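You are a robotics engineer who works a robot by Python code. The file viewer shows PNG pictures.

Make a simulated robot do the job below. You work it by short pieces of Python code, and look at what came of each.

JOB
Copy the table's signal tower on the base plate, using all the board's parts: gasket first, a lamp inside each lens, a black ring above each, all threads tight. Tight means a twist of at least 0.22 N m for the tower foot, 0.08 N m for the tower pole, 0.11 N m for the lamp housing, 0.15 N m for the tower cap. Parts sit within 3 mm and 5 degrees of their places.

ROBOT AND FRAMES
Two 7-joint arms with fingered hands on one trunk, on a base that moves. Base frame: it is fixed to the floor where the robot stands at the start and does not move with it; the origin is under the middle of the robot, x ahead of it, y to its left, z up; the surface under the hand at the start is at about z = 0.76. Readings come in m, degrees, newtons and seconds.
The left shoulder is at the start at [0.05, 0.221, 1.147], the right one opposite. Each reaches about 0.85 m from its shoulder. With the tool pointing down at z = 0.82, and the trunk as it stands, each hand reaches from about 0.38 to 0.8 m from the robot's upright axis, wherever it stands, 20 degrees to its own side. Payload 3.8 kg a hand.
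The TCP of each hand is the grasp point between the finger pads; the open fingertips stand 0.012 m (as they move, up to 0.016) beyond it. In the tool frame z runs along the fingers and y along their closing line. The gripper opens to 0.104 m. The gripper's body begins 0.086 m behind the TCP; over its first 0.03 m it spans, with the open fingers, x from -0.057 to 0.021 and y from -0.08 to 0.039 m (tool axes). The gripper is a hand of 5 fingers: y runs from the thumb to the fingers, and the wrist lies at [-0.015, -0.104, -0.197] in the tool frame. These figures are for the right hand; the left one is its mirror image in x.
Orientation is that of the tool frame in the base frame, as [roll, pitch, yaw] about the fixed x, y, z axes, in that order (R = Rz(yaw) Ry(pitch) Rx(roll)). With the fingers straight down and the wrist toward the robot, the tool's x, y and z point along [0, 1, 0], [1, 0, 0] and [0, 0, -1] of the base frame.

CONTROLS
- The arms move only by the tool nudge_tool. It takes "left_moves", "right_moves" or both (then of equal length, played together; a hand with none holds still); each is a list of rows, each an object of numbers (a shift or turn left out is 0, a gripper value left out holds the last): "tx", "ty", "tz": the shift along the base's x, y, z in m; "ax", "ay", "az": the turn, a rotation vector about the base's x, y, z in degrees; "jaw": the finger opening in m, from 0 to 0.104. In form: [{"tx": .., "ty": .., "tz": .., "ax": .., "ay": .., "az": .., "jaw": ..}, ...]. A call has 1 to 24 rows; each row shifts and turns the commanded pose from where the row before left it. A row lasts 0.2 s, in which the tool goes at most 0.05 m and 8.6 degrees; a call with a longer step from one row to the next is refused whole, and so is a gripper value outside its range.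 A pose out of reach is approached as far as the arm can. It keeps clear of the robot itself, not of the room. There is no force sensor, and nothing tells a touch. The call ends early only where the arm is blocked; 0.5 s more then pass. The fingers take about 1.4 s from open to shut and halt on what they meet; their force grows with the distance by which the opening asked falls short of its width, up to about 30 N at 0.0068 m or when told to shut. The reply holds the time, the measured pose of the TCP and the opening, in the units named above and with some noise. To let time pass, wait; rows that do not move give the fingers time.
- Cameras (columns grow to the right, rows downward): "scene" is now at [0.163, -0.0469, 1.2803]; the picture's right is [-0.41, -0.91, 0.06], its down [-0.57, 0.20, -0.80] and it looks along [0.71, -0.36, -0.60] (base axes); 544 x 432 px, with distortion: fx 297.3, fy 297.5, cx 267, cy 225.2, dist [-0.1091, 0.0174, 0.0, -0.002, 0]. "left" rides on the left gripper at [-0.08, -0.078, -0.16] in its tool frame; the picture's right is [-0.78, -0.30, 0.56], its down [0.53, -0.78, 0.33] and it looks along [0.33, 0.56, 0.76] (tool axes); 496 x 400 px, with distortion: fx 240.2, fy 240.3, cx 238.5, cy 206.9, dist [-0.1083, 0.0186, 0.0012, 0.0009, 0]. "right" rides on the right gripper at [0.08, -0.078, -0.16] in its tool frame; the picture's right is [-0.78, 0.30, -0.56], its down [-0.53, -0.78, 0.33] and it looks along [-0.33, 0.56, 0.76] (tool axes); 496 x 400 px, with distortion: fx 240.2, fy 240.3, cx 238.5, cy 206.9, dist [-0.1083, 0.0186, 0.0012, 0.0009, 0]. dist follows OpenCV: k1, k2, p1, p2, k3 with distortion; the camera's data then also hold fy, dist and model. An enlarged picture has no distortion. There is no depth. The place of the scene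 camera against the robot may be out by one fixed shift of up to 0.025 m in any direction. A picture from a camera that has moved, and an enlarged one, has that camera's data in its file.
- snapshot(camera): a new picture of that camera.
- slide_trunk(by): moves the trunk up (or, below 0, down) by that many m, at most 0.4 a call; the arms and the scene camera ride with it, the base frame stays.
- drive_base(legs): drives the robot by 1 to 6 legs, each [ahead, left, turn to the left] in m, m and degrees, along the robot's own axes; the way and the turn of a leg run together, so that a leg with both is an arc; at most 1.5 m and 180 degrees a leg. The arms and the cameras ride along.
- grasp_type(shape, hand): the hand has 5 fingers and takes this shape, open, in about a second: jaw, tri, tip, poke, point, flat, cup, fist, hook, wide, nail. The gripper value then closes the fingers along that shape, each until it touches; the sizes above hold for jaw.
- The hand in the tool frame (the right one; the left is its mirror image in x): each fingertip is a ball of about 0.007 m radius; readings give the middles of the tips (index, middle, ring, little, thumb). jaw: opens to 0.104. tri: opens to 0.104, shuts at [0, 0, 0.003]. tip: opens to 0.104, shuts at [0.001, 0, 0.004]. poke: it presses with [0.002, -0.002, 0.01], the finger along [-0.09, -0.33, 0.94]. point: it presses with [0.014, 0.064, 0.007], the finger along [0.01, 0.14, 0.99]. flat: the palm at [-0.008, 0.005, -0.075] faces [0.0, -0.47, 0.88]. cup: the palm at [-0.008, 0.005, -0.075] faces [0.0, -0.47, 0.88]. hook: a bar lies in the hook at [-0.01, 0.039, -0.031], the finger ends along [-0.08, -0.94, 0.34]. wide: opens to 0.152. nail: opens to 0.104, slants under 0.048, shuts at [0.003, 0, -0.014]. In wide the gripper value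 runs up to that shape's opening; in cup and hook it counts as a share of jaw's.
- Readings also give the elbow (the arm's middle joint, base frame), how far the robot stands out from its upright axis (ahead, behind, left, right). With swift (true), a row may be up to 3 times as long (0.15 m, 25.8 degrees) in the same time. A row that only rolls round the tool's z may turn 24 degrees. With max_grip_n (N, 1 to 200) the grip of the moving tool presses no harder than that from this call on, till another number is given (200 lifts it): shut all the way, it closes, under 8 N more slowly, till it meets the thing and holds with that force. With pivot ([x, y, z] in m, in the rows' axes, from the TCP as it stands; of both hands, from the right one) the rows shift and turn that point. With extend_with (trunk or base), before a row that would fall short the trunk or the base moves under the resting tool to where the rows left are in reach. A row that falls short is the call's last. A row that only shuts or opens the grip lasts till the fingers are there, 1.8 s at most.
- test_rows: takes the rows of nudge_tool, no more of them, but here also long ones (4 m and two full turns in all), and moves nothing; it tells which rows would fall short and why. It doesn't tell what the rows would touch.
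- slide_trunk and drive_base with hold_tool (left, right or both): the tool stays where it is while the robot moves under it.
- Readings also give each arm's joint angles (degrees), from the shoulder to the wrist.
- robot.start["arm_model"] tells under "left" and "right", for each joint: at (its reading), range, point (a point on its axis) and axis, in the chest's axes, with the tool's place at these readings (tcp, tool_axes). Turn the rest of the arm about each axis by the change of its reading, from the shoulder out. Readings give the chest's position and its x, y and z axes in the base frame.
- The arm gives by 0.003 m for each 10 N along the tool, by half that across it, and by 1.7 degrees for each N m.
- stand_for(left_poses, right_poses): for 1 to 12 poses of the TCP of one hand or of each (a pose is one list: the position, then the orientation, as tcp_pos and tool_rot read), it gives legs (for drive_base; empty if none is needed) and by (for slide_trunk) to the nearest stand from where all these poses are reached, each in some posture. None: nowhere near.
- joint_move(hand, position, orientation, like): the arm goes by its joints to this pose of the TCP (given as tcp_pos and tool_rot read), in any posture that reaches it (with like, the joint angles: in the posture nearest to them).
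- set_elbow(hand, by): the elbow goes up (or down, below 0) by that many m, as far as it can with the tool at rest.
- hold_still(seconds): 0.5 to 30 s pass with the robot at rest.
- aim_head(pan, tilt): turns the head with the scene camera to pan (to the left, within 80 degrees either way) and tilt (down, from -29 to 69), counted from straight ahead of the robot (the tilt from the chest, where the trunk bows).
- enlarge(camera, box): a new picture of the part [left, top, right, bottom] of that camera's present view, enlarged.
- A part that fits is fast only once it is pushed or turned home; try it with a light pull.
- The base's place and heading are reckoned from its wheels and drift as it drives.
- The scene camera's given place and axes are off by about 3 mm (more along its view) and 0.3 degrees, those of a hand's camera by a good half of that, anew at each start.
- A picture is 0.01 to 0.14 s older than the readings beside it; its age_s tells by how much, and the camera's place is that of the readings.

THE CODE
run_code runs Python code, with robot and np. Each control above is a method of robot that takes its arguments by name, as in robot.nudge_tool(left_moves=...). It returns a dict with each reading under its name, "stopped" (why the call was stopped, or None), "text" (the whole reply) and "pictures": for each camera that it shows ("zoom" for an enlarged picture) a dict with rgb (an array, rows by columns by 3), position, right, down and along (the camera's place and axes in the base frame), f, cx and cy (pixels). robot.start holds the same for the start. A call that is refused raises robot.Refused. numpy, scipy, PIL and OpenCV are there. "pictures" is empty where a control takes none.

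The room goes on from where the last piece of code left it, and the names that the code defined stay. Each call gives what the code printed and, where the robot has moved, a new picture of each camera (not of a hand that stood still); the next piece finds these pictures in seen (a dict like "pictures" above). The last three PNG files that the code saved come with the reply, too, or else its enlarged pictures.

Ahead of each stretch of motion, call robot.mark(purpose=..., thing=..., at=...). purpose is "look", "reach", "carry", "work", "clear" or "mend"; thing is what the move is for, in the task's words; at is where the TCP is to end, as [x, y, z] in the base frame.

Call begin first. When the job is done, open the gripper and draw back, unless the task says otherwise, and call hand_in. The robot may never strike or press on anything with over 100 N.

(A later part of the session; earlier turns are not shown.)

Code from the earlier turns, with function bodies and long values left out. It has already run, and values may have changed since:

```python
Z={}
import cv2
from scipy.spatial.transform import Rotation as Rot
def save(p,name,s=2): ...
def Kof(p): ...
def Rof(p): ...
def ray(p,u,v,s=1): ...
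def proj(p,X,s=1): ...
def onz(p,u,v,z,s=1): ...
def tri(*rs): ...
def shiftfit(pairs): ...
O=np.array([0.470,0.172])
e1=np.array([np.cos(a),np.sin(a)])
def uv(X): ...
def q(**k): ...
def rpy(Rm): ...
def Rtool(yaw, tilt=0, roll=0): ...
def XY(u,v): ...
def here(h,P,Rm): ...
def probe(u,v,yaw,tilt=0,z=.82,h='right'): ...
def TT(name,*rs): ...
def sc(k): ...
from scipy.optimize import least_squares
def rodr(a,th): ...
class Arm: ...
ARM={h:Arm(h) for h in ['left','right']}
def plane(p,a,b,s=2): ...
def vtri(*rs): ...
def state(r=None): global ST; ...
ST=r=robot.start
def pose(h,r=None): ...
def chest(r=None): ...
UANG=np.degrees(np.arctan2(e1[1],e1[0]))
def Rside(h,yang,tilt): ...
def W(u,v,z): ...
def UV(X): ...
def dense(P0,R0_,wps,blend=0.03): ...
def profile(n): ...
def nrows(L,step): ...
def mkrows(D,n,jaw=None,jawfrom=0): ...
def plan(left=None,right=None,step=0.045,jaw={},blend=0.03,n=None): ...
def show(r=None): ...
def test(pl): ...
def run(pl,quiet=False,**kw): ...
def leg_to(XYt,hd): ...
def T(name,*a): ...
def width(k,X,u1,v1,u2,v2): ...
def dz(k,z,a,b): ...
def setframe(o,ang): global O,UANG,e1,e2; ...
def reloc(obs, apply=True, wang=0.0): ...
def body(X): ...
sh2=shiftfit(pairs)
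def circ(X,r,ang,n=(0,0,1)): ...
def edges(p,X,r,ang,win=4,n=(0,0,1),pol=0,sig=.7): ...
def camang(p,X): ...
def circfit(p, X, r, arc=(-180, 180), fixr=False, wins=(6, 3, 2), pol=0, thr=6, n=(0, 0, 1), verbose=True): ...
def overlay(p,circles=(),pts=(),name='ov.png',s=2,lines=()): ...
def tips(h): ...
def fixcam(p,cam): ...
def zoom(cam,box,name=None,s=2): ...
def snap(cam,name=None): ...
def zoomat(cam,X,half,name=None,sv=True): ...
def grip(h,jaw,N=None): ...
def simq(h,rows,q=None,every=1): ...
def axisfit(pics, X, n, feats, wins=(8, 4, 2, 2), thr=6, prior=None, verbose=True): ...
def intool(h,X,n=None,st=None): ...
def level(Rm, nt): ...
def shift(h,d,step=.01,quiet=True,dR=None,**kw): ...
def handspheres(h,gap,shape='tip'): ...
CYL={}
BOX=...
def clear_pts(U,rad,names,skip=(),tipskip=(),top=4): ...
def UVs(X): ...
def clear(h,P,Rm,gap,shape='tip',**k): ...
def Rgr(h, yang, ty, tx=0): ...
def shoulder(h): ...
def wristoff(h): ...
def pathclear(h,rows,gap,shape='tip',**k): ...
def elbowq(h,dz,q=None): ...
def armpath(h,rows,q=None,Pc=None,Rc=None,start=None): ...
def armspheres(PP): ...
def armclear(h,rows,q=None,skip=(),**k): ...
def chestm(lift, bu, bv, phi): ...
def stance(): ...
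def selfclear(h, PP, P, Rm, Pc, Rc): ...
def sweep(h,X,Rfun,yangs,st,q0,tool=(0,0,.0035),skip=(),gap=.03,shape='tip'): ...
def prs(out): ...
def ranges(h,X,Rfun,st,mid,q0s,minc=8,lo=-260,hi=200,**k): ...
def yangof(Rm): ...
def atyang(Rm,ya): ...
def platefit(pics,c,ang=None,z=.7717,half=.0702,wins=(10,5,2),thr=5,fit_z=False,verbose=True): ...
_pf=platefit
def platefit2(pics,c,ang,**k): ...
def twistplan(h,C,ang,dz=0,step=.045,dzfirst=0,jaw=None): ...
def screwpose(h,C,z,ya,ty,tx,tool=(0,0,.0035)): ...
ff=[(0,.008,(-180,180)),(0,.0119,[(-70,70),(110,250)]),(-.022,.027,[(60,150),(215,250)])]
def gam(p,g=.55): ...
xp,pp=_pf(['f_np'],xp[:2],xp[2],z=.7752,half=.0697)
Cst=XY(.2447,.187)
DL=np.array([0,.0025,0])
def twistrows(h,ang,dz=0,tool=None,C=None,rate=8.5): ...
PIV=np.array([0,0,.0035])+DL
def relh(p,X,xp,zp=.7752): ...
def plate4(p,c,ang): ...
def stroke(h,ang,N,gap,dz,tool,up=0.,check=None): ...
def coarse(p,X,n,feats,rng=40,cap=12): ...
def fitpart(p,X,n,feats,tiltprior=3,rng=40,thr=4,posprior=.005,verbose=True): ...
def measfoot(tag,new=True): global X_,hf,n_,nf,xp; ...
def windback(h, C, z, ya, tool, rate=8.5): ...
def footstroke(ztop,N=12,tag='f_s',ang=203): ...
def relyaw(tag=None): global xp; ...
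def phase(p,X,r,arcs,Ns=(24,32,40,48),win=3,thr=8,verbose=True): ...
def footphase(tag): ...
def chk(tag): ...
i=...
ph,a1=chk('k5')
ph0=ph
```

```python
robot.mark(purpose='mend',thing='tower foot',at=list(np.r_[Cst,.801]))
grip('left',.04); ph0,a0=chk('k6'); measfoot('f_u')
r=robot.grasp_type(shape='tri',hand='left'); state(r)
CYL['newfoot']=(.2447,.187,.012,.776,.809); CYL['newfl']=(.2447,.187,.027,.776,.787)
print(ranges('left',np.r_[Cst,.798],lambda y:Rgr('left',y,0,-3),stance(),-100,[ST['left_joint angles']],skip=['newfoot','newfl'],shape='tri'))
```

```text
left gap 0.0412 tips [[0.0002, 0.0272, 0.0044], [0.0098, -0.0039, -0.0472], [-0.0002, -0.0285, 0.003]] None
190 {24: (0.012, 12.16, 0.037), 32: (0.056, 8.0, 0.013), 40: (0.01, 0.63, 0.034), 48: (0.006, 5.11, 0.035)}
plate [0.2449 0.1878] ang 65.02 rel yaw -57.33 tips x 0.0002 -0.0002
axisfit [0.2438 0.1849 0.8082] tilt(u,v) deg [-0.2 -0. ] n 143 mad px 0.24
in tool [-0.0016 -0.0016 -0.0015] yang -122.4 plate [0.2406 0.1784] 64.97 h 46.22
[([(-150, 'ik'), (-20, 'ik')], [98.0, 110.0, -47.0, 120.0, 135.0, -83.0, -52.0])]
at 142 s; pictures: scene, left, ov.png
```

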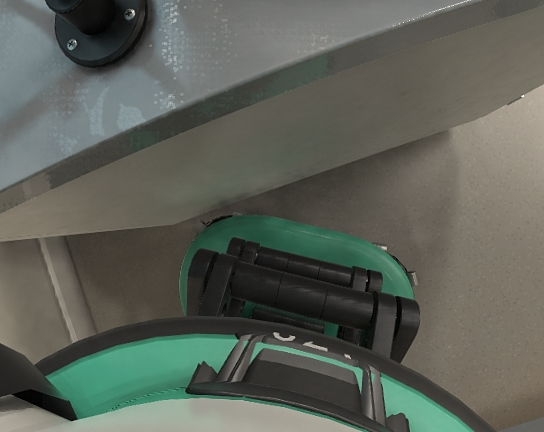

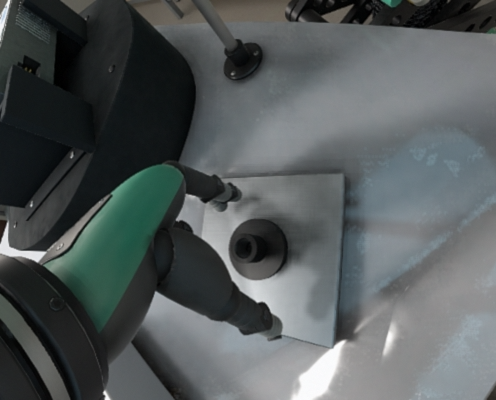

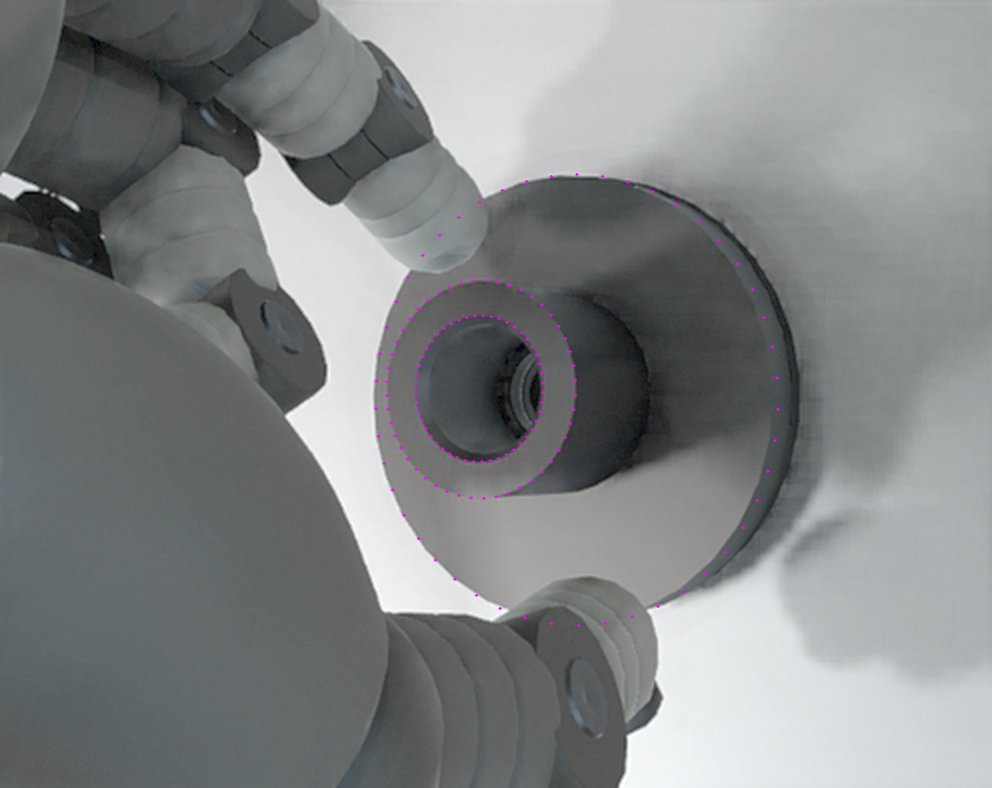

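```python
PIV3=np.array([.0005,.0012,.0035])+DL
def gpose(h,C,z,ya,ty,tx,tool): Rm=Rgr(h,UANG+ya,ty,tx); return np.r_[C[:2],z]-Rm@tool,Rm
wp=[gpose('left',Cst,.808,-100,0,-7,PIV3),gpose('left',Cst,.803,-65,0,-3,PIV3),gpose('left',Cst,.7975,-35,0,-3,PIV3)]
pl=plan(left=wp,jaw={'left':.04},blend=.02,step=.045); t=test(pl); print(t[:80],armclear('left',pl['left_moves']))
if t.startswith('every'): run(pl,quiet=True)
print(UV(pose('left')[0]+pose('left')[1]@PIV3),[UV(t_) for t_ in tips('left')[[0,1,4]]],ST['left_finger_gap'])
p=gam(zoomat('left',np.r_[Cst,.80],.045,'f_v',sv=False)); X_,n_=fitpart(p,np.r_[Cst,.808],(0,0,1),ff,1); print(intool('left',X_)[0]); overlay(p,[(X_+n_*f[0],f[1],n_) for f in ff],tips('left')[[0,1,4]])
```

```text
every row is in reach
left fingertips at the last pose, as now bent (base frame) ([(25.0, 'table', 'shoulder', 0), (81.4, 'model', 'shoulder', 0), (115.0, 'screen', 'elbow', 12), (123.1, 'turn', 'shoulder', 0)], 'maxerr 0.0002', 'lim', [70.0, 14.0, 100.0, 3.0, 33.0, 16.0, 112.0], 'q', [92.0, 133.0, -39.0, 141.0, 115.0, -59.0, 16.0], 'el', [-0.06, -0.113, 0.977])
[0.2452 0.1853 0.7979] [array([0.2588, 0.2064, 0.7963]), array([0.2692, 0.192 , 0.7961]), array([0.2193, 0.1677, 0.8   ])] 0.0404
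axisfit [0.2423 0.1865 0.8076] tilt(u,v) deg [-0.4  0.2] n 116 mad px 0.34
[-0.0022  0.0015 -0.0061]
at 145 s; pictures: scene, left, ov.png
```

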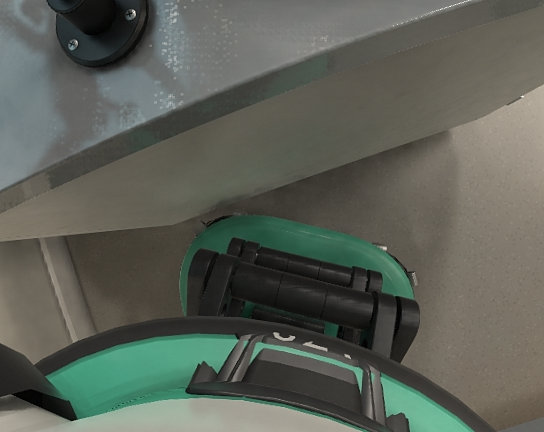

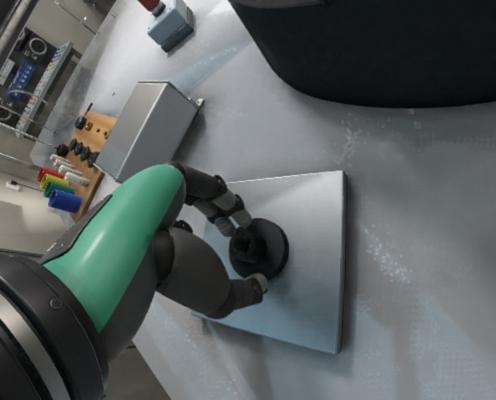

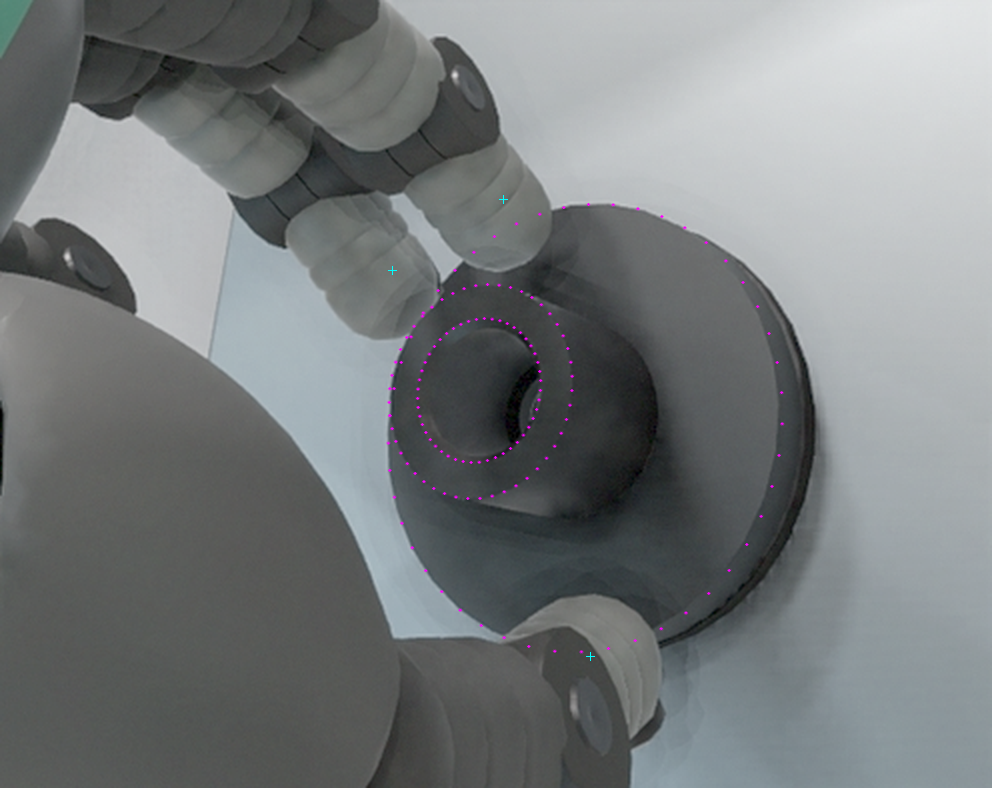

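```python
robot.mark(purpose='work',thing='tower foot',at=list(np.r_[Cst,.801]))
P,Rm=pose('left'); shift('left',Rm@(intool('left',X_)[0]-[.0005,.0017,-.007]),step=.003)
def platerob(p,c,ang):
    best=None
    for da in [0,-1,1]:
        for d in [(0,0),(.002,0),(-.002,0),(0,.002),(0,-.002)]:
            x,pp=_pf([p],np.array(c[:2])+d,ang+da,z=.7752,half=.0697,wins=(5,3,2),verbose=False); sc_=np.linalg.norm(x[:2]-c[:2])+abs(x[2]-ang)*.001
            if best is None or sc_<best[0]: best=(sc_,x)
    return best[1]
def chk(tag):
    zoomat('left',np.r_[Cst,.785],.03,tag,sv=False); p=gam(tag); X,n=fitpart(p,np.r_[Cst,.808],(0,0,1),ff,1,verbose=False)
    Xc,rc=circfit(p,X-[0,0,.022],.027,arc=[(85,125),(170,205),(250,275)],wins=(4,3),verbose=False); ph=phase(p,Xc,rc,[(80,125),(165,210),(250,280)],Ns=(32,),verbose=False)[32]
    x=plate4(zoomat('left',np.r_[Cst,.773],.1,'tmp',sv=False),X[:2],66.5)
    print('   phase',ph,'plate ang %.2f'%x[2],'in tool',intool('left',X)[0],'yang %.1f'%yangof(pose('left')[1]),'tips',np.array(ST['left_fingertips'])[[0,1,4]].round(4).tolist()); return ph[1],x[2]
grip('left',0,28); ph0,a0=chk('k0')
for i,an in enumerate([-28,-4,-28,-4]):
    run(twistrows('left',an,dz=-.0001,tool=PIV3),quiet=True)
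    ph,a1=chk('k%d'%(i+1)); d=(ph-ph0+5.625)%11.25-5.625; ph0=ph; print('turn',an,'phase change %.2f'%d,'if following %.2f'%((an+5.625)%11.25-5.625))
    if abs(a1-66.5)>3: print('plate?'); break
    if an==-4 and abs(d)<1: break
save(gam('k%d'%(i+1)),'ov.png')
```

```text
left gap 0.02 tips [[-0.0093, 0.0177, 0.0035], [0.0091, 0.0179, 0.0035], [-0.0002, -0.0119, 0.002]] None
   phase (0.039, 8.69, 0.018) plate ang 66.80 in tool [ 0.0003  0.0014 -0.0078] yang -34.5 tips [[-0.0093, 0.0177, 0.0035], [0.0091, 0.0179, 0.0035], [-0.0002, -0.0119, 0.002]]
   phase (0.051, 2.83, 0.022) plate ang 66.16 in tool [ 0.0001  0.0017 -0.0074] yang -62.6 tips [[-0.0086, 0.0163, 0.0041], [0.0095, 0.0168, 0.0029], [-0.0045, -0.0121, 0.0026]]
turn -28 phase change 5.39 if following -5.50
   phase (0.045, 11.07, 0.018) plate ang 66.55 in tool [-0.0009  0.0017 -0.0076] yang -66.5 tips [[-0.0086, 0.0163, 0.0041], [0.0095, 0.0168, 0.0029], [-0.0045, -0.0121, 0.0026]]
turn -4 phase change -3.01 if following -4.00
   phase (0.046, 9.44, 0.026) plate ang 67.07 in tool [-0.0009  0.0014 -0.0093] yang -94.2 tips [[-0.0083, 0.0185, 0.0039], [0.0109, 0.0163, 0.0036], [-0.003, -0.0111, 0.0026]]
turn -28 phase change -1.63 if following -5.50
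   phase (0.051, 8.19, 0.022) plate ang 66.07 in tool [-0.0009  0.0019 -0.01  ] yang -97.9 tips [[-0.0083, 0.0185, 0.0039], [0.0109, 0.0163, 0.0036], [-0.003, -0.0111, 0.0026]]
turn -4 phase change -1.25 if following -4.00
at 151 s; pictures: scene, left, ov.png
```

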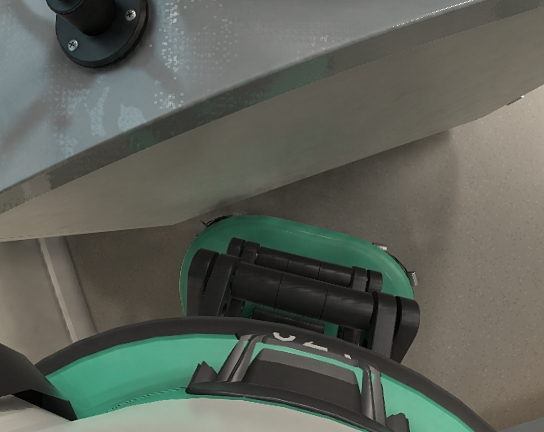

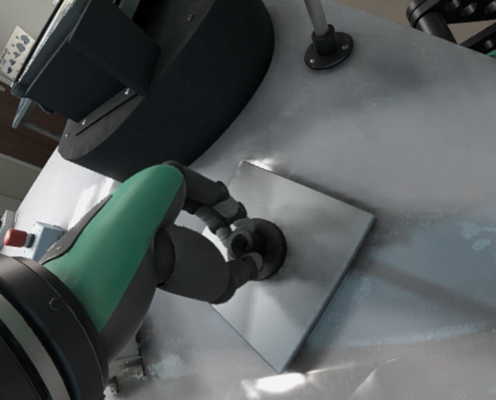

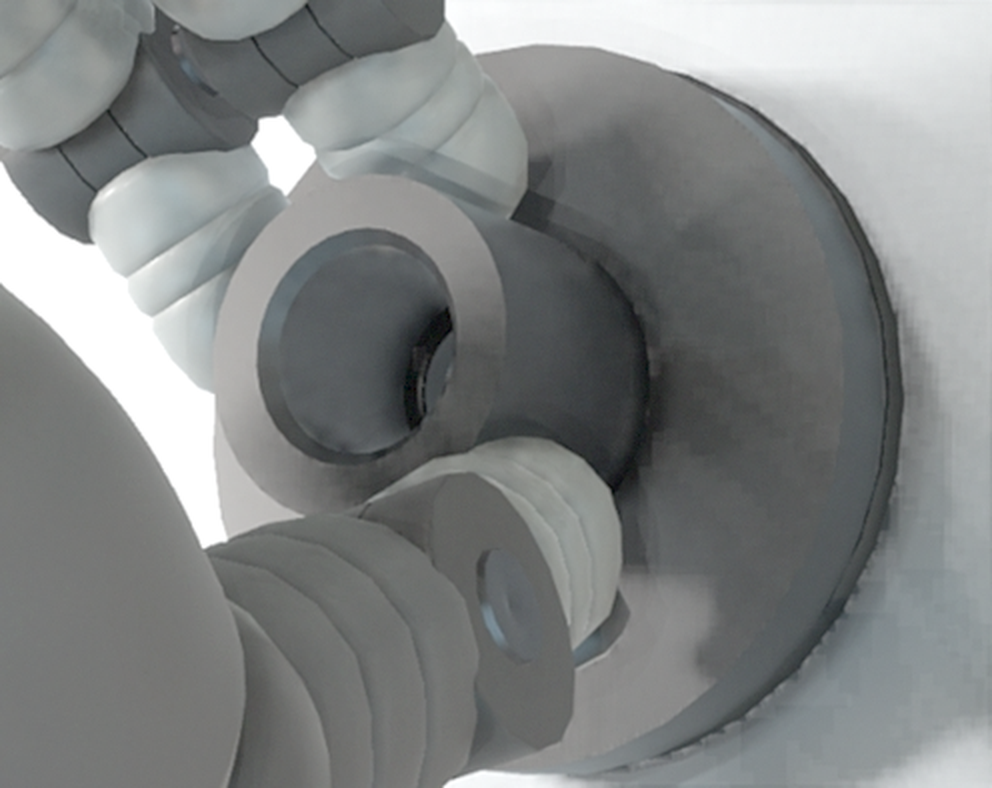

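```python
for i,an in enumerate([-28,-4]):
    run(twistrows('left',an,tool=PIV3),quiet=True)
    ph,a1=chk('k%d'%(i+5)); d=(ph-ph0+5.625)%11.25-5.625; ph0=ph; print('turn',an,'phase change %.2f'%d,'if following %.2f'%((an+5.625)%11.25-5.625))
def camdelta(pa,pb,mask,zplane=.765):
    # rigid motion of the camera between two pictures from tracked table features
    ga,gb=[cv2.createCLAHE(3,(6,6)).apply(cv2.cvtColor(p['rgb'],cv2.COLOR_RGB2GRAY)) for p in (pa,pb)]
    pts=cv2.goodFeaturesToTrack(cv2.GaussianBlur(ga,(0,0),1),300,.02,6,mask=mask); q2,st_,er=cv2.calcOpticalFlowPyrLK(ga,gb,pts,None,winSize=(21,21),maxLevel=2)
    m=st_[:,0]==1; A=np.array([onz(pa,*q_,zplane) for q_ in pts[m,0]]); ok=(np.linalg.norm(A-pa['position'],axis=1)<.6); A=A[ok]; B=q2[m,0][ok]; c=A.mean(0)
    def f(x): return (proj(pa,c+Rot.from_rotvec(x[:3]).apply(A-c)+x[3:])-B).ravel()
    s=least_squares(f,np.zeros(6),loss='cauchy',f_scale=.15,x_scale=[.01]*3+[.002]*3)
    print('camera turned (deg, base xyz)',-np.degrees(s.x[:3]).round(3),'n',len(A),'mad %.2f'%np.median(abs(s.fun))); return -np.degrees(s.x[:3])
MASKL=np.full((400,496),255,np.uint8); cv2.fillPoly(MASKL,[np.array([(0,235),(40,235),(150,145),(215,150),(300,215),(300,320),(160,340),(120,400),(0,400)])],0)
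pa=snap('left'); ya=yangof(pose('left')[1]); grip('left',.04); pb=snap('left'); print('reading',ya,yangof(pose('left')[1])); camdelta(pa,pb,MASKL); ph,a1=chk('k7')
```

```text
phase (0.047, 1.84, 0.022) plate ang 67.11 in tool [-0.0039 -0.0003 -0.01  ] yang -125.8 tips [[-0.0072, 0.0197, 0.004], [0.0106, 0.0151, 0.0029], [-0.0044, -0.0112, 0.0019]]
turn -28 phase change 4.90 if following -5.50
   phase (0.056, 2.39, 0.025) plate ang 66.96 in tool [-0.0032  0.001  -0.008 ] yang -129.8 tips [[-0.0072, 0.0197, 0.004], [0.0112, 0.0148, 0.0023], [-0.0052, -0.0124, 0.0021]]
turn -4 phase change 0.55 if following -4.00
left gap 0.0405 tips [[-0.0087, 0.0279, 0.0043], [0.0087, 0.028, 0.004], [-0.0002, -0.0281, 0.003]] None
reading -129.79336587663676 -130.79336587663676
camera turned (deg, base xyz) [-0.063 -0.22  -1.038] n 195 mad 0.43
   phase (0.043, 1.09, 0.031) plate ang 66.63 in tool [ 0.0018  0.0002 -0.0083] yang -130.8 tips [[-0.0087, 0.0279, 0.0043], [0.0087, 0.028, 0.004], [-0.0002, -0.0281, 0.003]]
at 154 s; pictures: scene, left, 528_zoom.png, 533_zoom.png, 535_zoom.png
```

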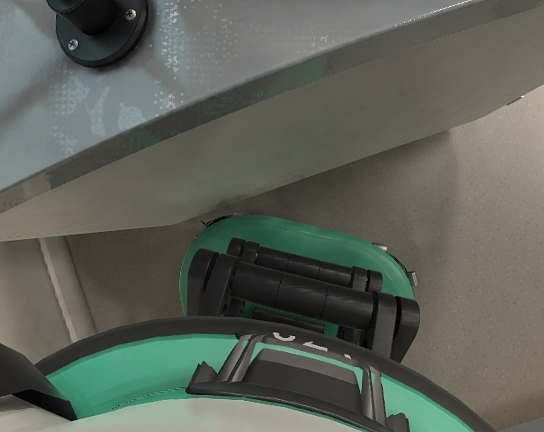

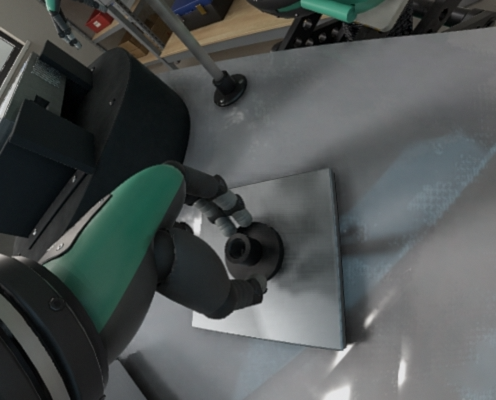

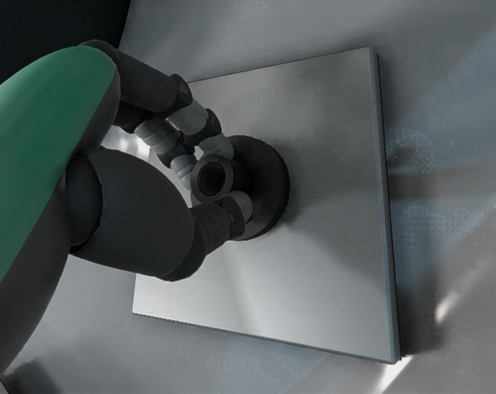

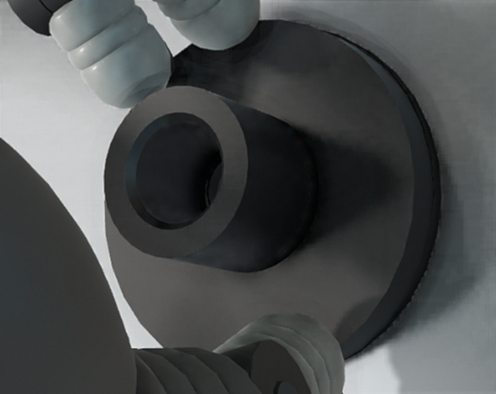

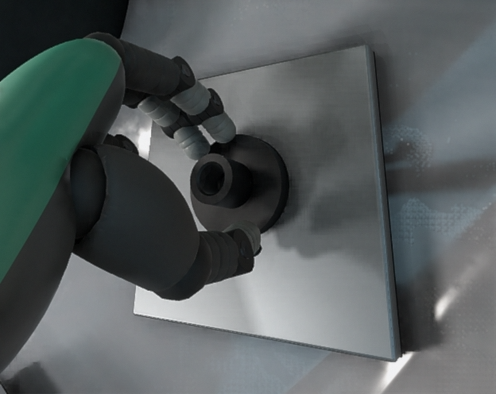

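```python
Z['r_aisle']=snap('right'); save(Z['r_aisle'],'r_aisle.png')
zoom('right',[290,340,400,400],'r_bench')
zoom('left',[60,0,300,70],'l_bench')
print(UV(Z['r_aisle']['position']),UV(Z['l_bench']['position']),UV(Z['me']['position']))
```

```text
[-0.1347  0.7318  1.0243] [0.2304 0.0798 0.9632] [0.3129 0.0861 0.9611]
at 154 s; pictures: r_aisle.png, r_bench.png, l_bench.png
```

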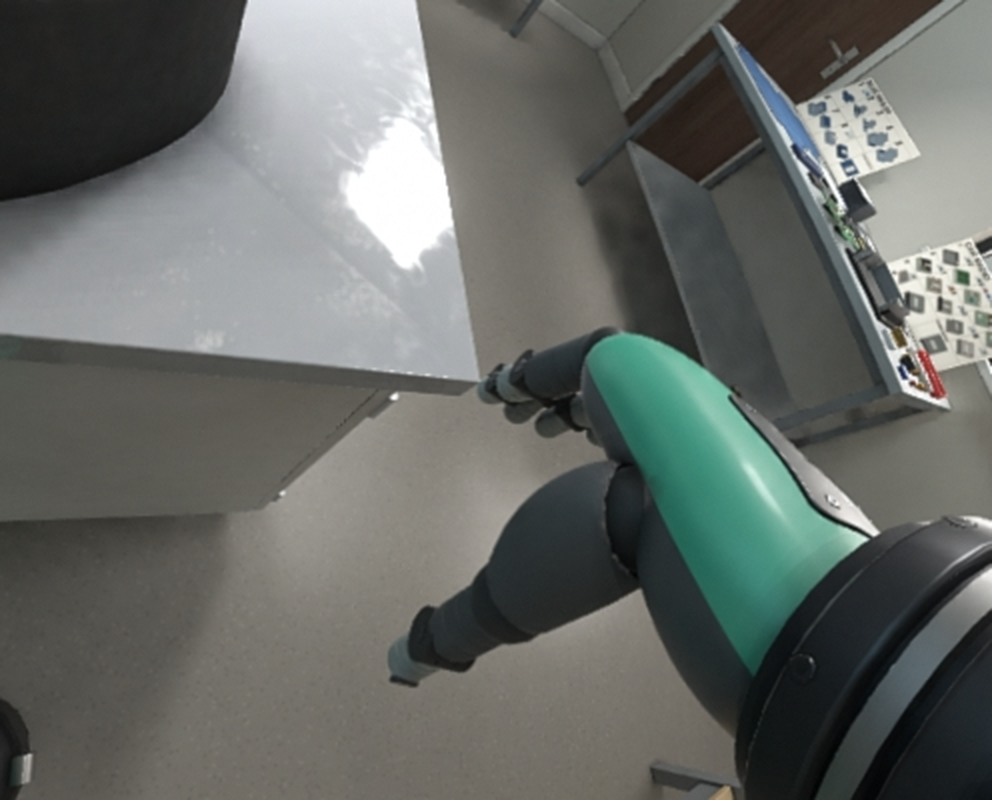

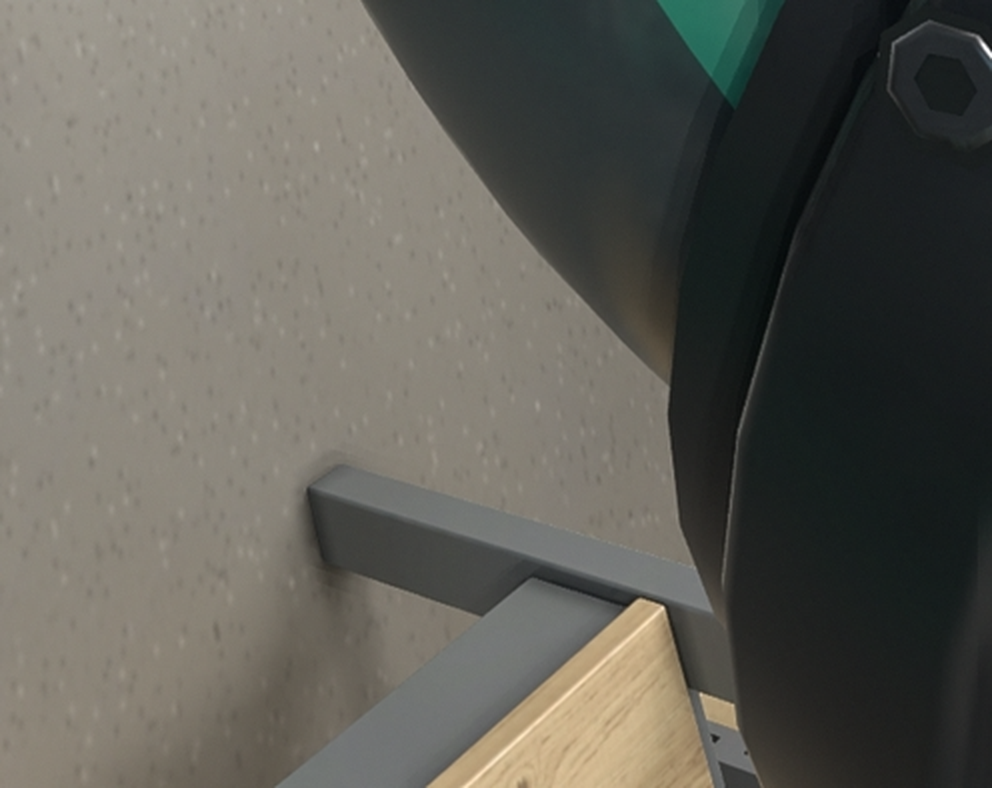

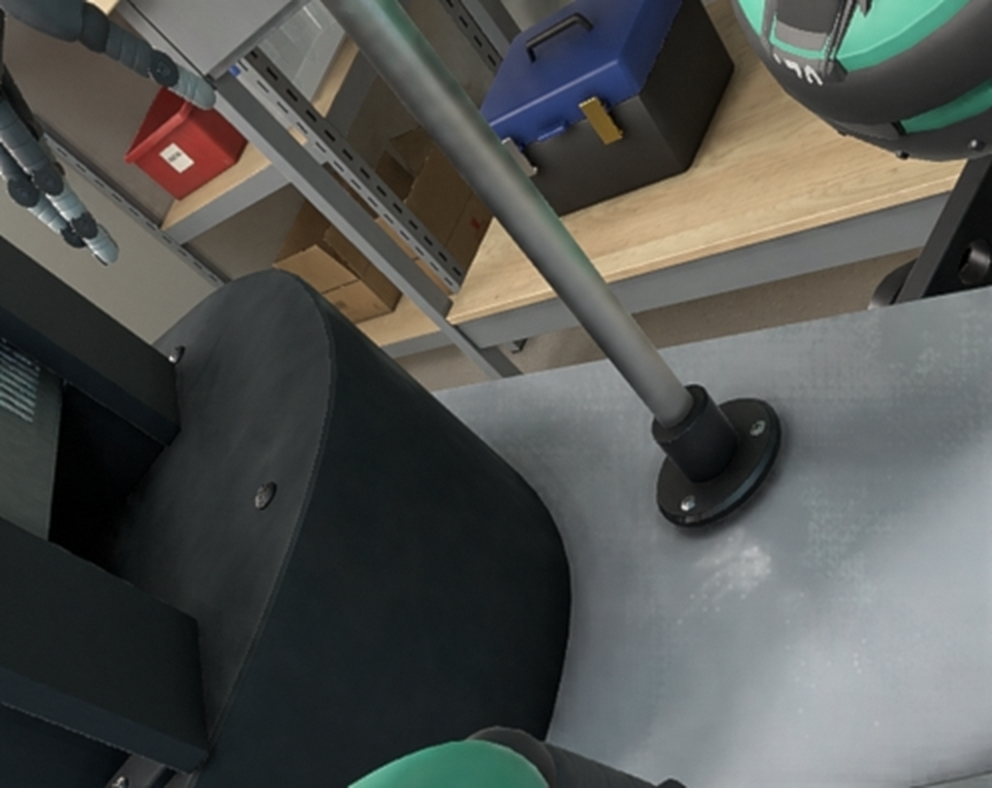

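```python
print('leg foot',UV(onz(Z['r_bench'],308,488,0,2)),UV(onz(Z['r_bench'],325,566,0,2)))
X,e=tri(ray(Z['r_bench'],640,600,2),ray(Z['l_bench'],448,320,2)); print('shelf corner',UV(X),e)
zs=X[2]
print('shelf front edge',[UV(onz(Z['l_bench'],*q_,zs,2)) for q_ in [(560,295),(800,228),(950,187)]],UV(onz(Z['r_bench'],430,785,zs,2)))
p=dict(Z['s4']);p['position']=p['position']+sh2; setf=(O.copy(),UANG); print('s4',[UV(onz(p,*q_,zs,2)) for q_ in [(1030,862),(1086,846)]])
for z in [.85,.9,.95]: print('top',z,[UV(onz(Z['me'],*q_,z,2)) for q_ in [(50,152),(350,225)]])
o,d=ray(Z['me'],50,152,2)
for uu in [-.8,-.83]: s=(uu-uv(o)[0])/(d[:2]@e1); print(UV(o+s*d))
print('side table',UV(onz(Z['r_aisle'],580,184,0,2)),'far table leg',UV(onz(Z['r_aisle'],513,37,0,2)))
for z in [.7,.75,.8]: print(z,UV(onz(Z['r_aisle'],713,26,z,2)),UV(onz(Z['r_aisle'],897,393,z,2)))
for z in [.72,.76,.8]: print('audio table',UV(onz(Z['f_full'],640,113,z,2)),UV(onz(Z['f_full'],908,180,z,2)))
```

```text
leg foot [-0.7733  1.9125  0.    ] [-0.8176  1.9115  0.    ]
shelf corner [-0.7482  1.8592  0.2637] [0.6, 0.6]
shelf front edge [array([-0.7321,  1.4926,  0.2637]), array([-0.7332,  0.97  ,  0.2637]), array([-0.7324,  0.7424,  0.2637])] [-0.7473  1.6472  0.2637]
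s4 [array([-0.7177,  0.6707,  0.2637]), array([-0.7195,  0.7364,  0.2637])]
top 0.85 [array([-1.111 ,  2.7567,  0.85  ]), array([-1.1155,  1.5168,  0.85  ])]
top 0.9 [array([-0.4704,  1.5551,  0.9   ]), array([-0.4728,  0.8731,  0.9   ])]
top 0.95 [array([0.1703, 0.3535, 0.95  ]), array([0.1699, 0.2294, 0.95  ])]
[-0.8     2.1734  0.8743]
[-0.83    2.2296  0.8719]
side table [1.4491 2.319  0.    ] far table leg [2.4187 2.1474 0.    ]
0.7 [2.0289 2.725  0.7   ] [0.1643 2.7716 0.7   ]
0.75 [1.6953 2.4177 0.75  ] [0.1182 2.4571 0.75  ]
0.8 [1.3617 2.1104 0.8   ] [0.0721 2.1426 0.8   ]
audio table [ 2.5514 -0.0721  0.72  ] [2.5399 0.788  0.72  ]
audio table [ 2.2471 -0.0188  0.76  ] [2.2375 0.7046 0.76  ]
audio table [1.9429 0.0344 0.8   ] [1.935  0.6213 0.8   ]
at 154 s; pictures: none, as the robot has not moved
```

```python
BOX['bench']=((-1.5,-.70),(.38,1.97),(0,.90)); BOX['benchtop']=((-1.5,-.76),(.38,1.97),(.9,1.15)); BOX['audio']=((2.25,3),(-.1,.85),(0,1.2)); BOX['side']=((0.0,1.6),(2.15,3),(0,1.1))
CYL['model']=(.059,.3213,.021,.76,1.185)
def baseoutline():
    h=np.array([(0.237,0.0),(0.236,0.12),(0.229,0.206),(.21,.26),(0.181,0.307),(0.149,0.318),(0.069,0.289),(0.003,0.282),(-0.064,0.253)])
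    wedge=h[np.arctan2(h[:,1],h[:,0])<np.radians(121)]; pts=[]
    for a_ in [0,120,240]:
        Rz=Rot.from_euler('z',a_,degrees=True).as_matrix()[:2,:2]; pts+=list(wedge@Rz.T)+list((wedge*[1,-1])@Rz.T)
    pts+=[(-.385,0),(-.37,.07),(-.37,-.07)]
    return np.array(pts)
BO=baseoutline()
FLOOR=dict(cab=((.02,1.485),(.022,.93)),wall=((-3,4),(-2,-.435)),bench=((-1.5,-.72),(.40,1.96)),audio=((2.28,3),(-.1,.85)),side=((0.05,1.55),(2.25,3)),stand=((.42,1.0),(-.5,.0)))
def baseclear(bu,bv,phi):
    a_=np.radians(phi); X=np.array([bu,bv])+np.outer(BO[:,0],[np.cos(a_),np.sin(a_)])+np.outer(BO[:,1],[np.sin(a_),-np.cos(a_)]); out=[]
    from scipy.spatial import ConvexHull
    hull=ConvexHull(X)
    for k,b_ in FLOOR.items():
        b_=np.array(b_); dd=np.maximum(b_[:,0]-X,X-b_[:,1]); d=(np.linalg.norm(np.maximum(dd,0),axis=1)+np.minimum(dd.max(1),0)).min()
        cs=np.array([(x,y) for x in b_[0] for y in b_[1]]); d=min(d,(cs@hull.equations[:,:2].T+hull.equations[:,2]).max(1).min() if np.min(np.linalg.norm(cs-[bu,bv],axis=1))<.45 else 9)
        out.append((round(float(d)*1000,1),k,'base'))
    return min(out)
class Sim:
    def __init__(s,held=None,gap=.04,shape='tip',skip=()):
        s.st=list(stance()); s.st[0]=ST['trunk travel left (down, up)'][1]*-1+.231
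        s.q={h:np.array(ST[h+'_joint angles'],float) for h in ARM}; s.worst={}; s.held=held or {}; s.gap=gap; s.shape=shape; s.skip=tuple(skip); s.tag=''; s.err=0
    def pose(s,h):
        Pc,Rc=chestm(*s.st); p,r=ARM[h].fk(s.q[h]); return Pc+Rc@p,Rc@r
    def note(s,c,who):
        k=(c[1],who)
        if k not in s.worst or c[0]<s.worst[k][0]: s.worst[k]=(c[0],c[2],s.tag)
    def check(s):
        Pc,Rc=chestm(*s.st); s.note(baseclear(*s.st[1:]),'')
        X=Pc+np.array([[.0305,0,.21],[0,0,-.08],[0,0,-.2]])@Rc.T
        for c in clear_pts(UVs(X),np.array([.145,.15,.14]),['head','chest','waist'],skip=s.skip,top=2): s.note(c,'')
        for h in ARM:
            p,r,PP,_=ARM[h].fk(s.q[h],True); PP=Pc+PP@Rc.T; P=Pc+Rc@p; Rm=Rc@r; Xa,rad,names=armspheres(PP); Pn,r2,n2=handspheres(h,s.gap,s.shape)
            X=np.vstack([Xa,P+Pn@Rm.T]); rad=np.r_[rad,r2]; names=names+n2
            if h in s.held: hp,hr=s.held[h]; X=np.vstack([X,P+hp@Rm.T]); rad=np.r_[rad,hr]; names=names+['held']*len(hr)
            for c in clear_pts(UVs(X),rad,names,skip=s.skip,top=4): s.note(c,h[0])
            s.note((selfclear(h,PP,P,Rm,Pc,Rc),'self',''),h[0])
    def track(s,h,P,Rm):
        Pc,Rc=chestm(*s.st); s.q[h],e=ARM[h].ik(Rc.T@(P-Pc),Rc.T@Rm,s.q[h],margin=0); s.err=max(s.err,e)
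    def arms(s,tag,blend=.05,**wps):
        s.tag=tag; D={h:dense(*s.pose(h),w,blend) for h,w in wps.items()}; n=int(max(d[2][-1] for d in D.values())/.02)+2
        for i in range(1,n+1):
            for h,(pp,RR,cs) in D.items():
                j=min(np.searchsorted(cs,cs[-1]*i/n),len(cs)-1); s.track(h,pp[j],RR[j].as_matrix())
            s.check()
        return s
    def trunk(s,tag,lift,hold=()):
        s.tag=tag; l0=s.st[0]; p0={h:s.pose(h) for h in ARM}; n=int(abs(lift-l0)/.02)+1
        for i in range(1,n+1):
            s.st[0]=l0+(lift-l0)*i/n
            for h in ARM: s.track(h,p0[h][0]+([0,0,0] if h in hold else [0,0,s.st[0]-l0]),p0[h][1])
            s.check()
        return s
    def drive(s,tag,bu,bv,phi,hold=()):
        s.tag=tag; u0,v0,f0=s.st[1:]; p0={h:s.pose(h) for h in hold}; th=np.radians(phi-f0); d=np.array([bu-u0,bv-v0]); n=int(max(np.linalg.norm(d)/.03,abs(phi-f0)/4))+1
        for i in range(1,n+1):
            f=i/n; k=f if abs(th)<1e-6 else np.sin(th*f/2)/np.sin(th/2); a_=th*(f-1)/2; dd=k*np.array([d[0]*np.cos(a_)-d[1]*np.sin(a_),d[0]*np.sin(a_)+d[1]*np.cos(a_)])
            s.st[1:]=[u0+dd[0],v0+dd[1],f0+(phi-f0)*f]
            for h in hold: s.track(h,*p0[h])
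            s.check()
        return s
    def elbow(s,tag,h,dz):
        s.tag=tag; Pc,Rc=chestm(*s.st); A_=ARM[h]; q=s.q[h]; p0,r0,PP,_=A_.fk(q,True); z0=(Rc@PP[3])[2]
        for i in range(300):
            p,r_,PP,AA=A_.fk(q,True); J=np.vstack([np.cross(AA,p-PP).T,AA.T]); nv=np.linalg.svd(J)[2][-1]
            g=(Rc@(A_.fk(q+nv*.5,True)[2][3]-PP[3]))[2]; e=z0+dz-(Rc@PP[3])[2]
            if abs(e)<.003 or abs(g)<1e-5: break
            q,_=A_.ik(p0,r0,q+nv*np.sign(g*e)*1.5,margin=0); s.q[h]=q
            if i%5==0: s.check()
        return s
    def B(s,x,y,z):
        a_=np.radians(s.st[3]); return W(s.st[1]+x*np.cos(a_)+y*np.sin(a_),s.st[2]+x*np.sin(a_)-y*np.cos(a_),z)
    def hd(s): return UANG-s.st[3]
    def rep(s,n=6,reset=True):
        Pc,Rc=chestm(*s.st); print('  err %.4f'%s.err,sorted([(v[0],k[0],k[1],v[1],v[2]) for k,v in s.worst.items()])[:n])
        for h in ARM:
            PP=Pc+ARM[h].fk(s.q[h],True)[2]@Rc.T; a_=np.radians(s.st[3]); U=UV(PP[3]); d=U[:2]-s.st[1:3]
            print('  ',h,s.q[h].round(0),'el uv',U.round(2),'body',np.round([d[0]*np.cos(a_)+d[1]*np.sin(a_),d[0]*np.sin(a_)-d[1]*np.cos(a_)],2))
        if reset: s.worst={}; s.err=0
        return s
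s=Sim(skip=['newfoot','newfl','plate'],shape='tri'); P,Rm=s.pose('left')
s.arms('a',left=[(P+[0,0,.04],None),(W(.27,.15,.88),Rside('left',UANG-60,25)),(W(.30,.13,.88),Rside('left',UANG+10,50))],right=[(s.B(.5,-.28,.86),Rside('right',s.hd()-45,40))]).rep()
s.trunk('b',0.0,hold=('left','right')).rep()
```

```text
err 0.0102 [(-2.2, 'model', '', 'head', 'a'), (-1.3, 'cab', '', 'base', 'a'), (23.0, 'table', 'l', 'shoulder', 'a'), (27.3, 'turn', '', 'head', 'a'), (66.0, 'turn', 'r', 'tip', 'a'), (71.6, 'box', 'l', 'tip', 'a')]
   left [103. 147. -58. 132. 135. -39.  41.] el uv [-0.14 -0.1   0.95] body [-0.06  0.4 ]
   right [ 74. 140. -18. 144. 103. -38. 101.] el uv [-0.49  0.64  1.04] body [ 0.03 -0.42]
  err 0.0106 [(-115.9, 'screen', 'l', 'elbow', 'b'), (-1.3, 'cab', '', 'base', 'b'), (4.9, 'model', '', 'head', 'b'), (48.3, 'table', 'l', 'shoulder', 'b'), (51.9, 'turn', '', 'head', 'b'), (61.2, 'turn', 'r', 'tip', 'b')]
   left [ 43. 111. -76. 119. 119.  13.  36.] el uv [-0.03 -0.15  1.22] body [0.01 0.5 ]
   right [  6.  75. -19. 127.  21. -52. 118.] el uv [-0.5   0.74  1.06] body [ 0.08 -0.5 ]
at 154 s; pictures: none, as the robot has not moved
```

```python
BO[:]=baseoutline(); BO*=np.where((np.abs(np.hypot(*BO.T)-np.hypot(.21,.26))<1e-3)[:,None],.96,1)
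import copy
def trial(dl,dr,lp,lift1):
    s=Sim(skip=['newfoot','newfl','plate'],shape='tri'); P,Rm=s.pose('left')
    s.arms('a',left=[(P+[0,0,.04],None),(W(.27,.15,.88),Rside('left',UANG-60,25)),lp],right=[(s.B(.55,-.33,.86),Rside('right',s.hd()-45,50))]); 
    s.elbow('el','left',dl).elbow('er','right',dr).rep()
    s.trunk('b',lift1,hold=('left','right')).rep(); return s
s=trial(-.15,-.25,(W(.33,.11,.86),Rside('left',UANG+25,55)),.0)
s2=copy.deepcopy(s)
s.arms('c',left=[(s.B(.45,.30,.88),Rside('left',s.hd()+70,50))],right=[(s.B(.45,-.25,.88),Rside('right',s.hd()-50,45))]).rep()
s.trunk('d',.2,hold=('left','right')).rep()
s.arms('e',left=[(s.B(.29,.19,.88),Rside('left',s.hd()+45,40))],right=[(s.B(.29,-.19,.88),Rside('right',s.hd()-45,40))]).rep()
```

```text
err 0.0002 [(-2.2, 'model', '', 'head', 'a'), (-1.3, 'cab', '', 'base', 'a'), (23.0, 'table', 'l', 'shoulder', 'a'), (27.3, 'turn', '', 'head', 'a'), (53.4, 'turn', 'r', 'tip', 'er'), (60.8, 'box', 'l', 'tip', 'a')]
   left [147. 137. -81. 136.  87. -60.  76.] el uv [-0.09 -0.12  0.79] body [-0.02  0.44]
   right [ 170.  109. -108.  138.   71.  -69.   95.] el uv [-0.47  0.76  0.81] body [ 0.11 -0.51]
  err 0.0002 [(-1.3, 'cab', '', 'base', 'b'), (4.9, 'model', '', 'head', 'b'), (48.3, 'table', 'l', 'shoulder', 'b'), (51.9, 'turn', '', 'head', 'b'), (53.6, 'turn', 'r', 'tip', 'b'), (67.7, 'box', 'l', 'tip', 'b')]
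   left [ 146.  138. -146.  117.   41.  -28.   79.] el uv [-0.14 -0.13  0.98] body [-0.07  0.43]
   right [ 123.   80. -147.  115.   -2.  -30.  163.] el uv [-0.46  0.76  1.15] body [ 0.12 -0.51]
  err 0.0891 [(-1.3, 'cab', '', 'base', 'c'), (58.5, 'turn', 'r', 'tip', 'c'), (61.0, 'box', 'l', 'tip', 'c'), (83.7, 'screen', 'l', 'upper', 'c'), (85.0, 'table', 'l', 'little', 'c'), (85.6, 'table', 'r', 'tip', 'c')]
   left [ 143.  147. -147.  144.   24.  -52.   96.] el uv [-0.18 -0.12  0.96] body [-0.1   0.39]
   right [ 122.   87. -147.  142.    3.  -59.  154.] el uv [-0.49  0.75  1.14] body [ 0.09 -0.51]
  err 0.1336 [(-38.4, 'screen', 'l', 'fore', 'd'), (-1.3, 'cab', '', 'base', 'd'), (99.0, 'turn', 'r', 'tip', 'd'), (113.4, 'table', 'r', 'tip', 'd'), (132.9, 'table', 'l', 'tip', 'd'), (134.5, 'box', 'l', 'tip', 'd')]
   left [ 134.  147. -147.  119.   56.  -36.   62.] el uv [-0.22 -0.14  1.17] body [-0.14  0.39]
   right [ 39.  61. -93. 103. -24. -51. 172.] el uv [-0.45  0.72  1.22] body [ 0.11 -0.46]
  err 0.1818 [(-49.6, 'screen', 'l', 'fore', 'e'), (-1.3, 'cab', '', 'base', 'e'), (6.1, 'self', 'r', '', 'e'), (106.2, 'turn', 'r', 'tip', 'e'), (116.6, 'table', 'r', 'tip', 'e'), (139.4, 'self', 'l', '', 'e')]
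   left [ 110.  147. -147.  144.   45.  -39.   60.] el uv [-0.27 -0.17  1.25] body [-0.2   0.39]
   right [  28.   65. -101.  123.  -36.  -69.  170.] el uv [-0.48  0.71  1.22] body [ 0.08 -0.47]
at 154 s; pictures: none, as the robot has not moved
```

```python
def trial(lp,lift1,dl,lift2,dr,verbose=True):
    s=Sim(skip=['newfoot','newfl','plate'],shape='tri'); P,Rm=s.pose('left')
    s.arms('a',left=[(P+[0,0,.04],None),lp])
    s.trunk('b',lift1,hold=('left','right')).rep()
    s.elbow('el','left',dl).rep()
    s.arms('c',left=[(W(.16,.08,.88),Rside('left',UANG+25,45))],right=[(s.B(.42,-.27,.87),Rside('right',s.hd()-35,35))]).rep()
    s.trunk('d',lift2,hold=('left','right')).rep()
    s.arms('e',left=[(s.B(.30,.24,.88),Rside('left',s.hd()+50,40))],right=[(s.B(.30,-.24,.88),Rside('right',s.hd()-50,40))]).rep()
    return s
s=trial((W(.36,.14,.88),Rside('left',UANG-40,35)),-.03,-.14,.2,0)
```

```text
err 0.0002 [(-10.5, 'screen', 'l', 'elbow', 'b'), (-2.2, 'model', '', 'head', 'a'), (-1.3, 'cab', '', 'base', 'a'), (23.0, 'table', 'l', 'shoulder', 'a'), (27.3, 'turn', '', 'head', 'a'), (28.7, 'box', 'l', 'tip', 'a')]
   left [ 79.  89. -80.  79. 141. -56. -27.] el uv [ 0.05 -0.12  1.1 ] body [0.1  0.51]
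   right [ 57. 100. -59. 123.  67. -44.  37.] el uv [-0.52  0.74  1.14] body [ 0.06 -0.51]
  err 0.0000 [(-10.4, 'screen', 'l', 'elbow', 'el'), (-1.3, 'cab', '', 'base', 'el'), (33.2, 'box', 'l', 'tip', 'el'), (104.4, 'table', 'l', 'tip', 'el'), (121.5, 'table', 'r', 'tip', 'el'), (123.2, 'postA', 'l', 'wr', 'el')]
   left [ 19.  57.  16.  79.  95. -82. -12.] el uv [ 0.04 -0.07  0.97] body [0.11 0.47]
   right [ 57. 100. -59. 123.  67. -44.  37.] el uv [-0.52  0.74  1.14] body [ 0.06 -0.51]
  err 0.0316 [(-1.3, 'cab', '', 'base', 'c'), (6.4, 'self', 'l', '', 'c'), (35.5, 'box', 'l', 'tip', 'c'), (85.8, 'screen', 'l', 'wr', 'c'), (91.1, 'table', 'l', 'tip', 'c'), (113.8, 'table', 'r', 'tip', 'c')]
   left [-32.  -3.  62. 144.  67. -62.  32.] el uv [-0.29  0.    0.89] body [-0.13  0.23]
   right [ 69. 104. -82. 144.  27. -40. 119.] el uv [-0.54  0.72  1.14] body [ 0.03 -0.51]
  err 0.0000 [(-20.2, 'self', 'l', '', 'd'), (-1.3, 'cab', '', 'base', 'd'), (79.7, 'screen', 'l', 'shoulder', 'd'), (91.1, 'table', 'l', 'tip', 'd'), (113.8, 'table', 'r', 'tip', 'd'), (122.4, 'turn', 'r', 'tip', 'd')]
   left [-28.  -6.  42. 103.  66. -39.  -3.] el uv [-0.28  0.03  1.09] body [-0.11  0.21]
   right [ 45.  68. -97. 102. -20. -33. 157.] el uv [-0.46  0.73  1.25] body [ 0.1  -0.48]
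  err 0.0002 [(-94.9, 'self', 'l', '', 'e'), (-1.3, 'cab', '', 'base', 'e'), (41.4, 'self', 'r', '', 'e'), (60.3, 'model', 'l', 'tip', 'e'), (79.7, 'screen', 'l', 'shoulder', 'e'), (92.3, 'table', 'l', 'tip', 'e')]
   left [-42. -23.  16. 122.  24. -27.  17.] el uv [-0.37  0.09  1.13] body [-0.15  0.11]
   right [ 20.  71. -91. 122. -36. -65. 172.] el uv [-0.51  0.71  1.24] body [ 0.05 -0.49]
at 154 s; pictures: none, as the robot has not moved
```

```python
def trial(lp,lift1,dl,dr,lift2):
    s=Sim(skip=['newfoot','newfl','plate'],shape='tri'); P,Rm=s.pose('left')
    s.arms('a',left=[(P+[0,0,.04],None),lp])
    s.trunk('b',lift1,hold=('left','right')).rep(4)
    s.elbow('el','left',dl).elbow('er','right',dr).rep(4)
    s.trunk('d',lift2,hold=('left','right')).rep(4)
    s.arms('e',left=[(W(.08,.06,.88),Rside('left',UANG+5,40)),(s.B(.30,.22,.88),Rside('left',s.hd()+50,40))],right=[(s.B(.30,-.22,.88),Rside('right',s.hd()-50,40))]).rep()
    return s
for dl,dr in [(-.06,-.2),(-.09,-.26)]:
    print(dl,dr); s=trial((W(.29,.15,.88),Rside('left',UANG-55,30)),-.07,dl,dr,.2)
```

```text
-0.06 -0.2
  err 0.0002 [(-2.2, 'model', '', 'head', 'a'), (-1.3, 'cab', '', 'base', 'a'), (13.9, 'screen', 'l', 'elbow', 'b'), (23.0, 'table', 'l', 'shoulder', 'a')]
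   left [ 86. 100. -77.  98. 136. -64. -28.] el uv [ 0.02 -0.13  1.08] body [0.06 0.51]
   right [ 62. 107. -54. 128.  76. -46.  34.] el uv [-0.52  0.73  1.12] body [ 0.05 -0.51]
  err 0.0000 [(-1.3, 'cab', '', 'base', 'el'), (14.8, 'screen', 'l', 'elbow', 'el'), (65.6, 'box', 'l', 'ring', 'el'), (97.9, 'model', '', 'head', 'el')]
   left [ 149.  103. -129.   98.  122.  -72.  -21.] el uv [ 0.02 -0.13  1.02] body [0.06 0.51]
   right [ 170.  116. -144.  128.   62.  -76.   21.] el uv [-0.51  0.72  0.95] body [ 0.06 -0.49]
  err 0.0001 [(-89.8, 'screen', 'l', 'elbow', 'd'), (-1.3, 'cab', '', 'base', 'd'), (65.6, 'box', 'l', 'ring', 'd'), (105.0, 'table', 'l', 'tip', 'd')]
   left [ 54.  58. -96.  46. 164. -53. -69.] el uv [ 0.07 -0.04  1.25] body [0.15 0.45]
   right [  80.   64. -130.   87.   20.  -17.   88.] el uv [-0.42  0.75  1.31] body [ 0.15 -0.47]
  err 0.0002 [(-121.5, 'screen', 'l', 'elbow', 'e'), (-1.3, 'cab', '', 'base', 'e'), (23.3, 'self', 'r', '', 'e'), (23.4, 'self', 'l', '', 'e'), (44.5, 'model', 'l', 'tip', 'e'), (74.4, 'box', 'l', 'ring', 'e')]
   left [-45.  24. -10. 122. 144.  34. -65.] el uv [-0.26 -0.1   1.14] body [-0.16  0.34]
   right [ 27.  67. -98. 122. -34. -69. 172.] el uv [-0.49  0.71  1.23] body [ 0.07 -0.48]
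-0.09 -0.26
  err 0.0002 [(-2.2, 'model', '', 'head', 'a'), (-1.3, 'cab', '', 'base', 'a'), (13.9, 'screen', 'l', 'elbow', 'b'), (23.0, 'table', 'l', 'shoulder', 'a')]
   left [ 86. 100. -77.  98. 136. -64. -28.] el uv [ 0.02 -0.13  1.08] body [0.06 0.51]
   right [ 62. 107. -54. 128.  76. -46.  34.] el uv [-0.52  0.73  1.12] body [ 0.05 -0.51]
  err 0.0000 [(-1.3, 'cab', '', 'base', 'el'), (14.8, 'screen', 'l', 'elbow', 'el'), (65.6, 'box', 'l', 'ring', 'el'), (97.9, 'model', '', 'head', 'el')]
   left [ 166.  108. -141.   98.  116.  -78.  -18.] el uv [ 0.02 -0.12  0.99] body [0.07 0.5 ]
   right [ 170.  116. -144.  128.   62.  -76.   21.] el uv [-0.51  0.72  0.95] body [ 0.06 -0.49]
  err 0.0002 [(-89.8, 'screen', 'l', 'elbow', 'd'), (-1.3, 'cab', '', 'base', 'd'), (65.6, 'box', 'l', 'ring', 'd'), (105.0, 'table', 'l', 'tip', 'd')]
   left [ 54.  58. -96.  46. 164. -53. -69.] el uv [ 0.07 -0.04  1.25] body [0.15 0.45]
   right [  80.   64. -130.   87.   20.  -17.   88.] el uv [-0.42  0.75  1.31] body [ 0.15 -0.47]
  err 0.0002 [(-121.5, 'screen', 'l', 'elbow', 'e'), (-1.3, 'cab', '', 'base', 'e'), (23.3, 'self', 'r', '', 'e'), (23.4, 'self', 'l', '', 'e'), (44.5, 'model', 'l', 'tip', 'e'), (74.4, 'box', 'l', 'ring', 'e')]
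   left [-45.  24. -10. 122. 144.  34. -65.] el uv [-0.26 -0.1   1.14] body [-0.16  0.34]
   right [ 27.  67. -98. 122. -34. -69. 172.] el uv [-0.49  0.71  1.23] body [ 0.07 -0.48]
at 154 s; pictures: none, as the robot has not moved
```

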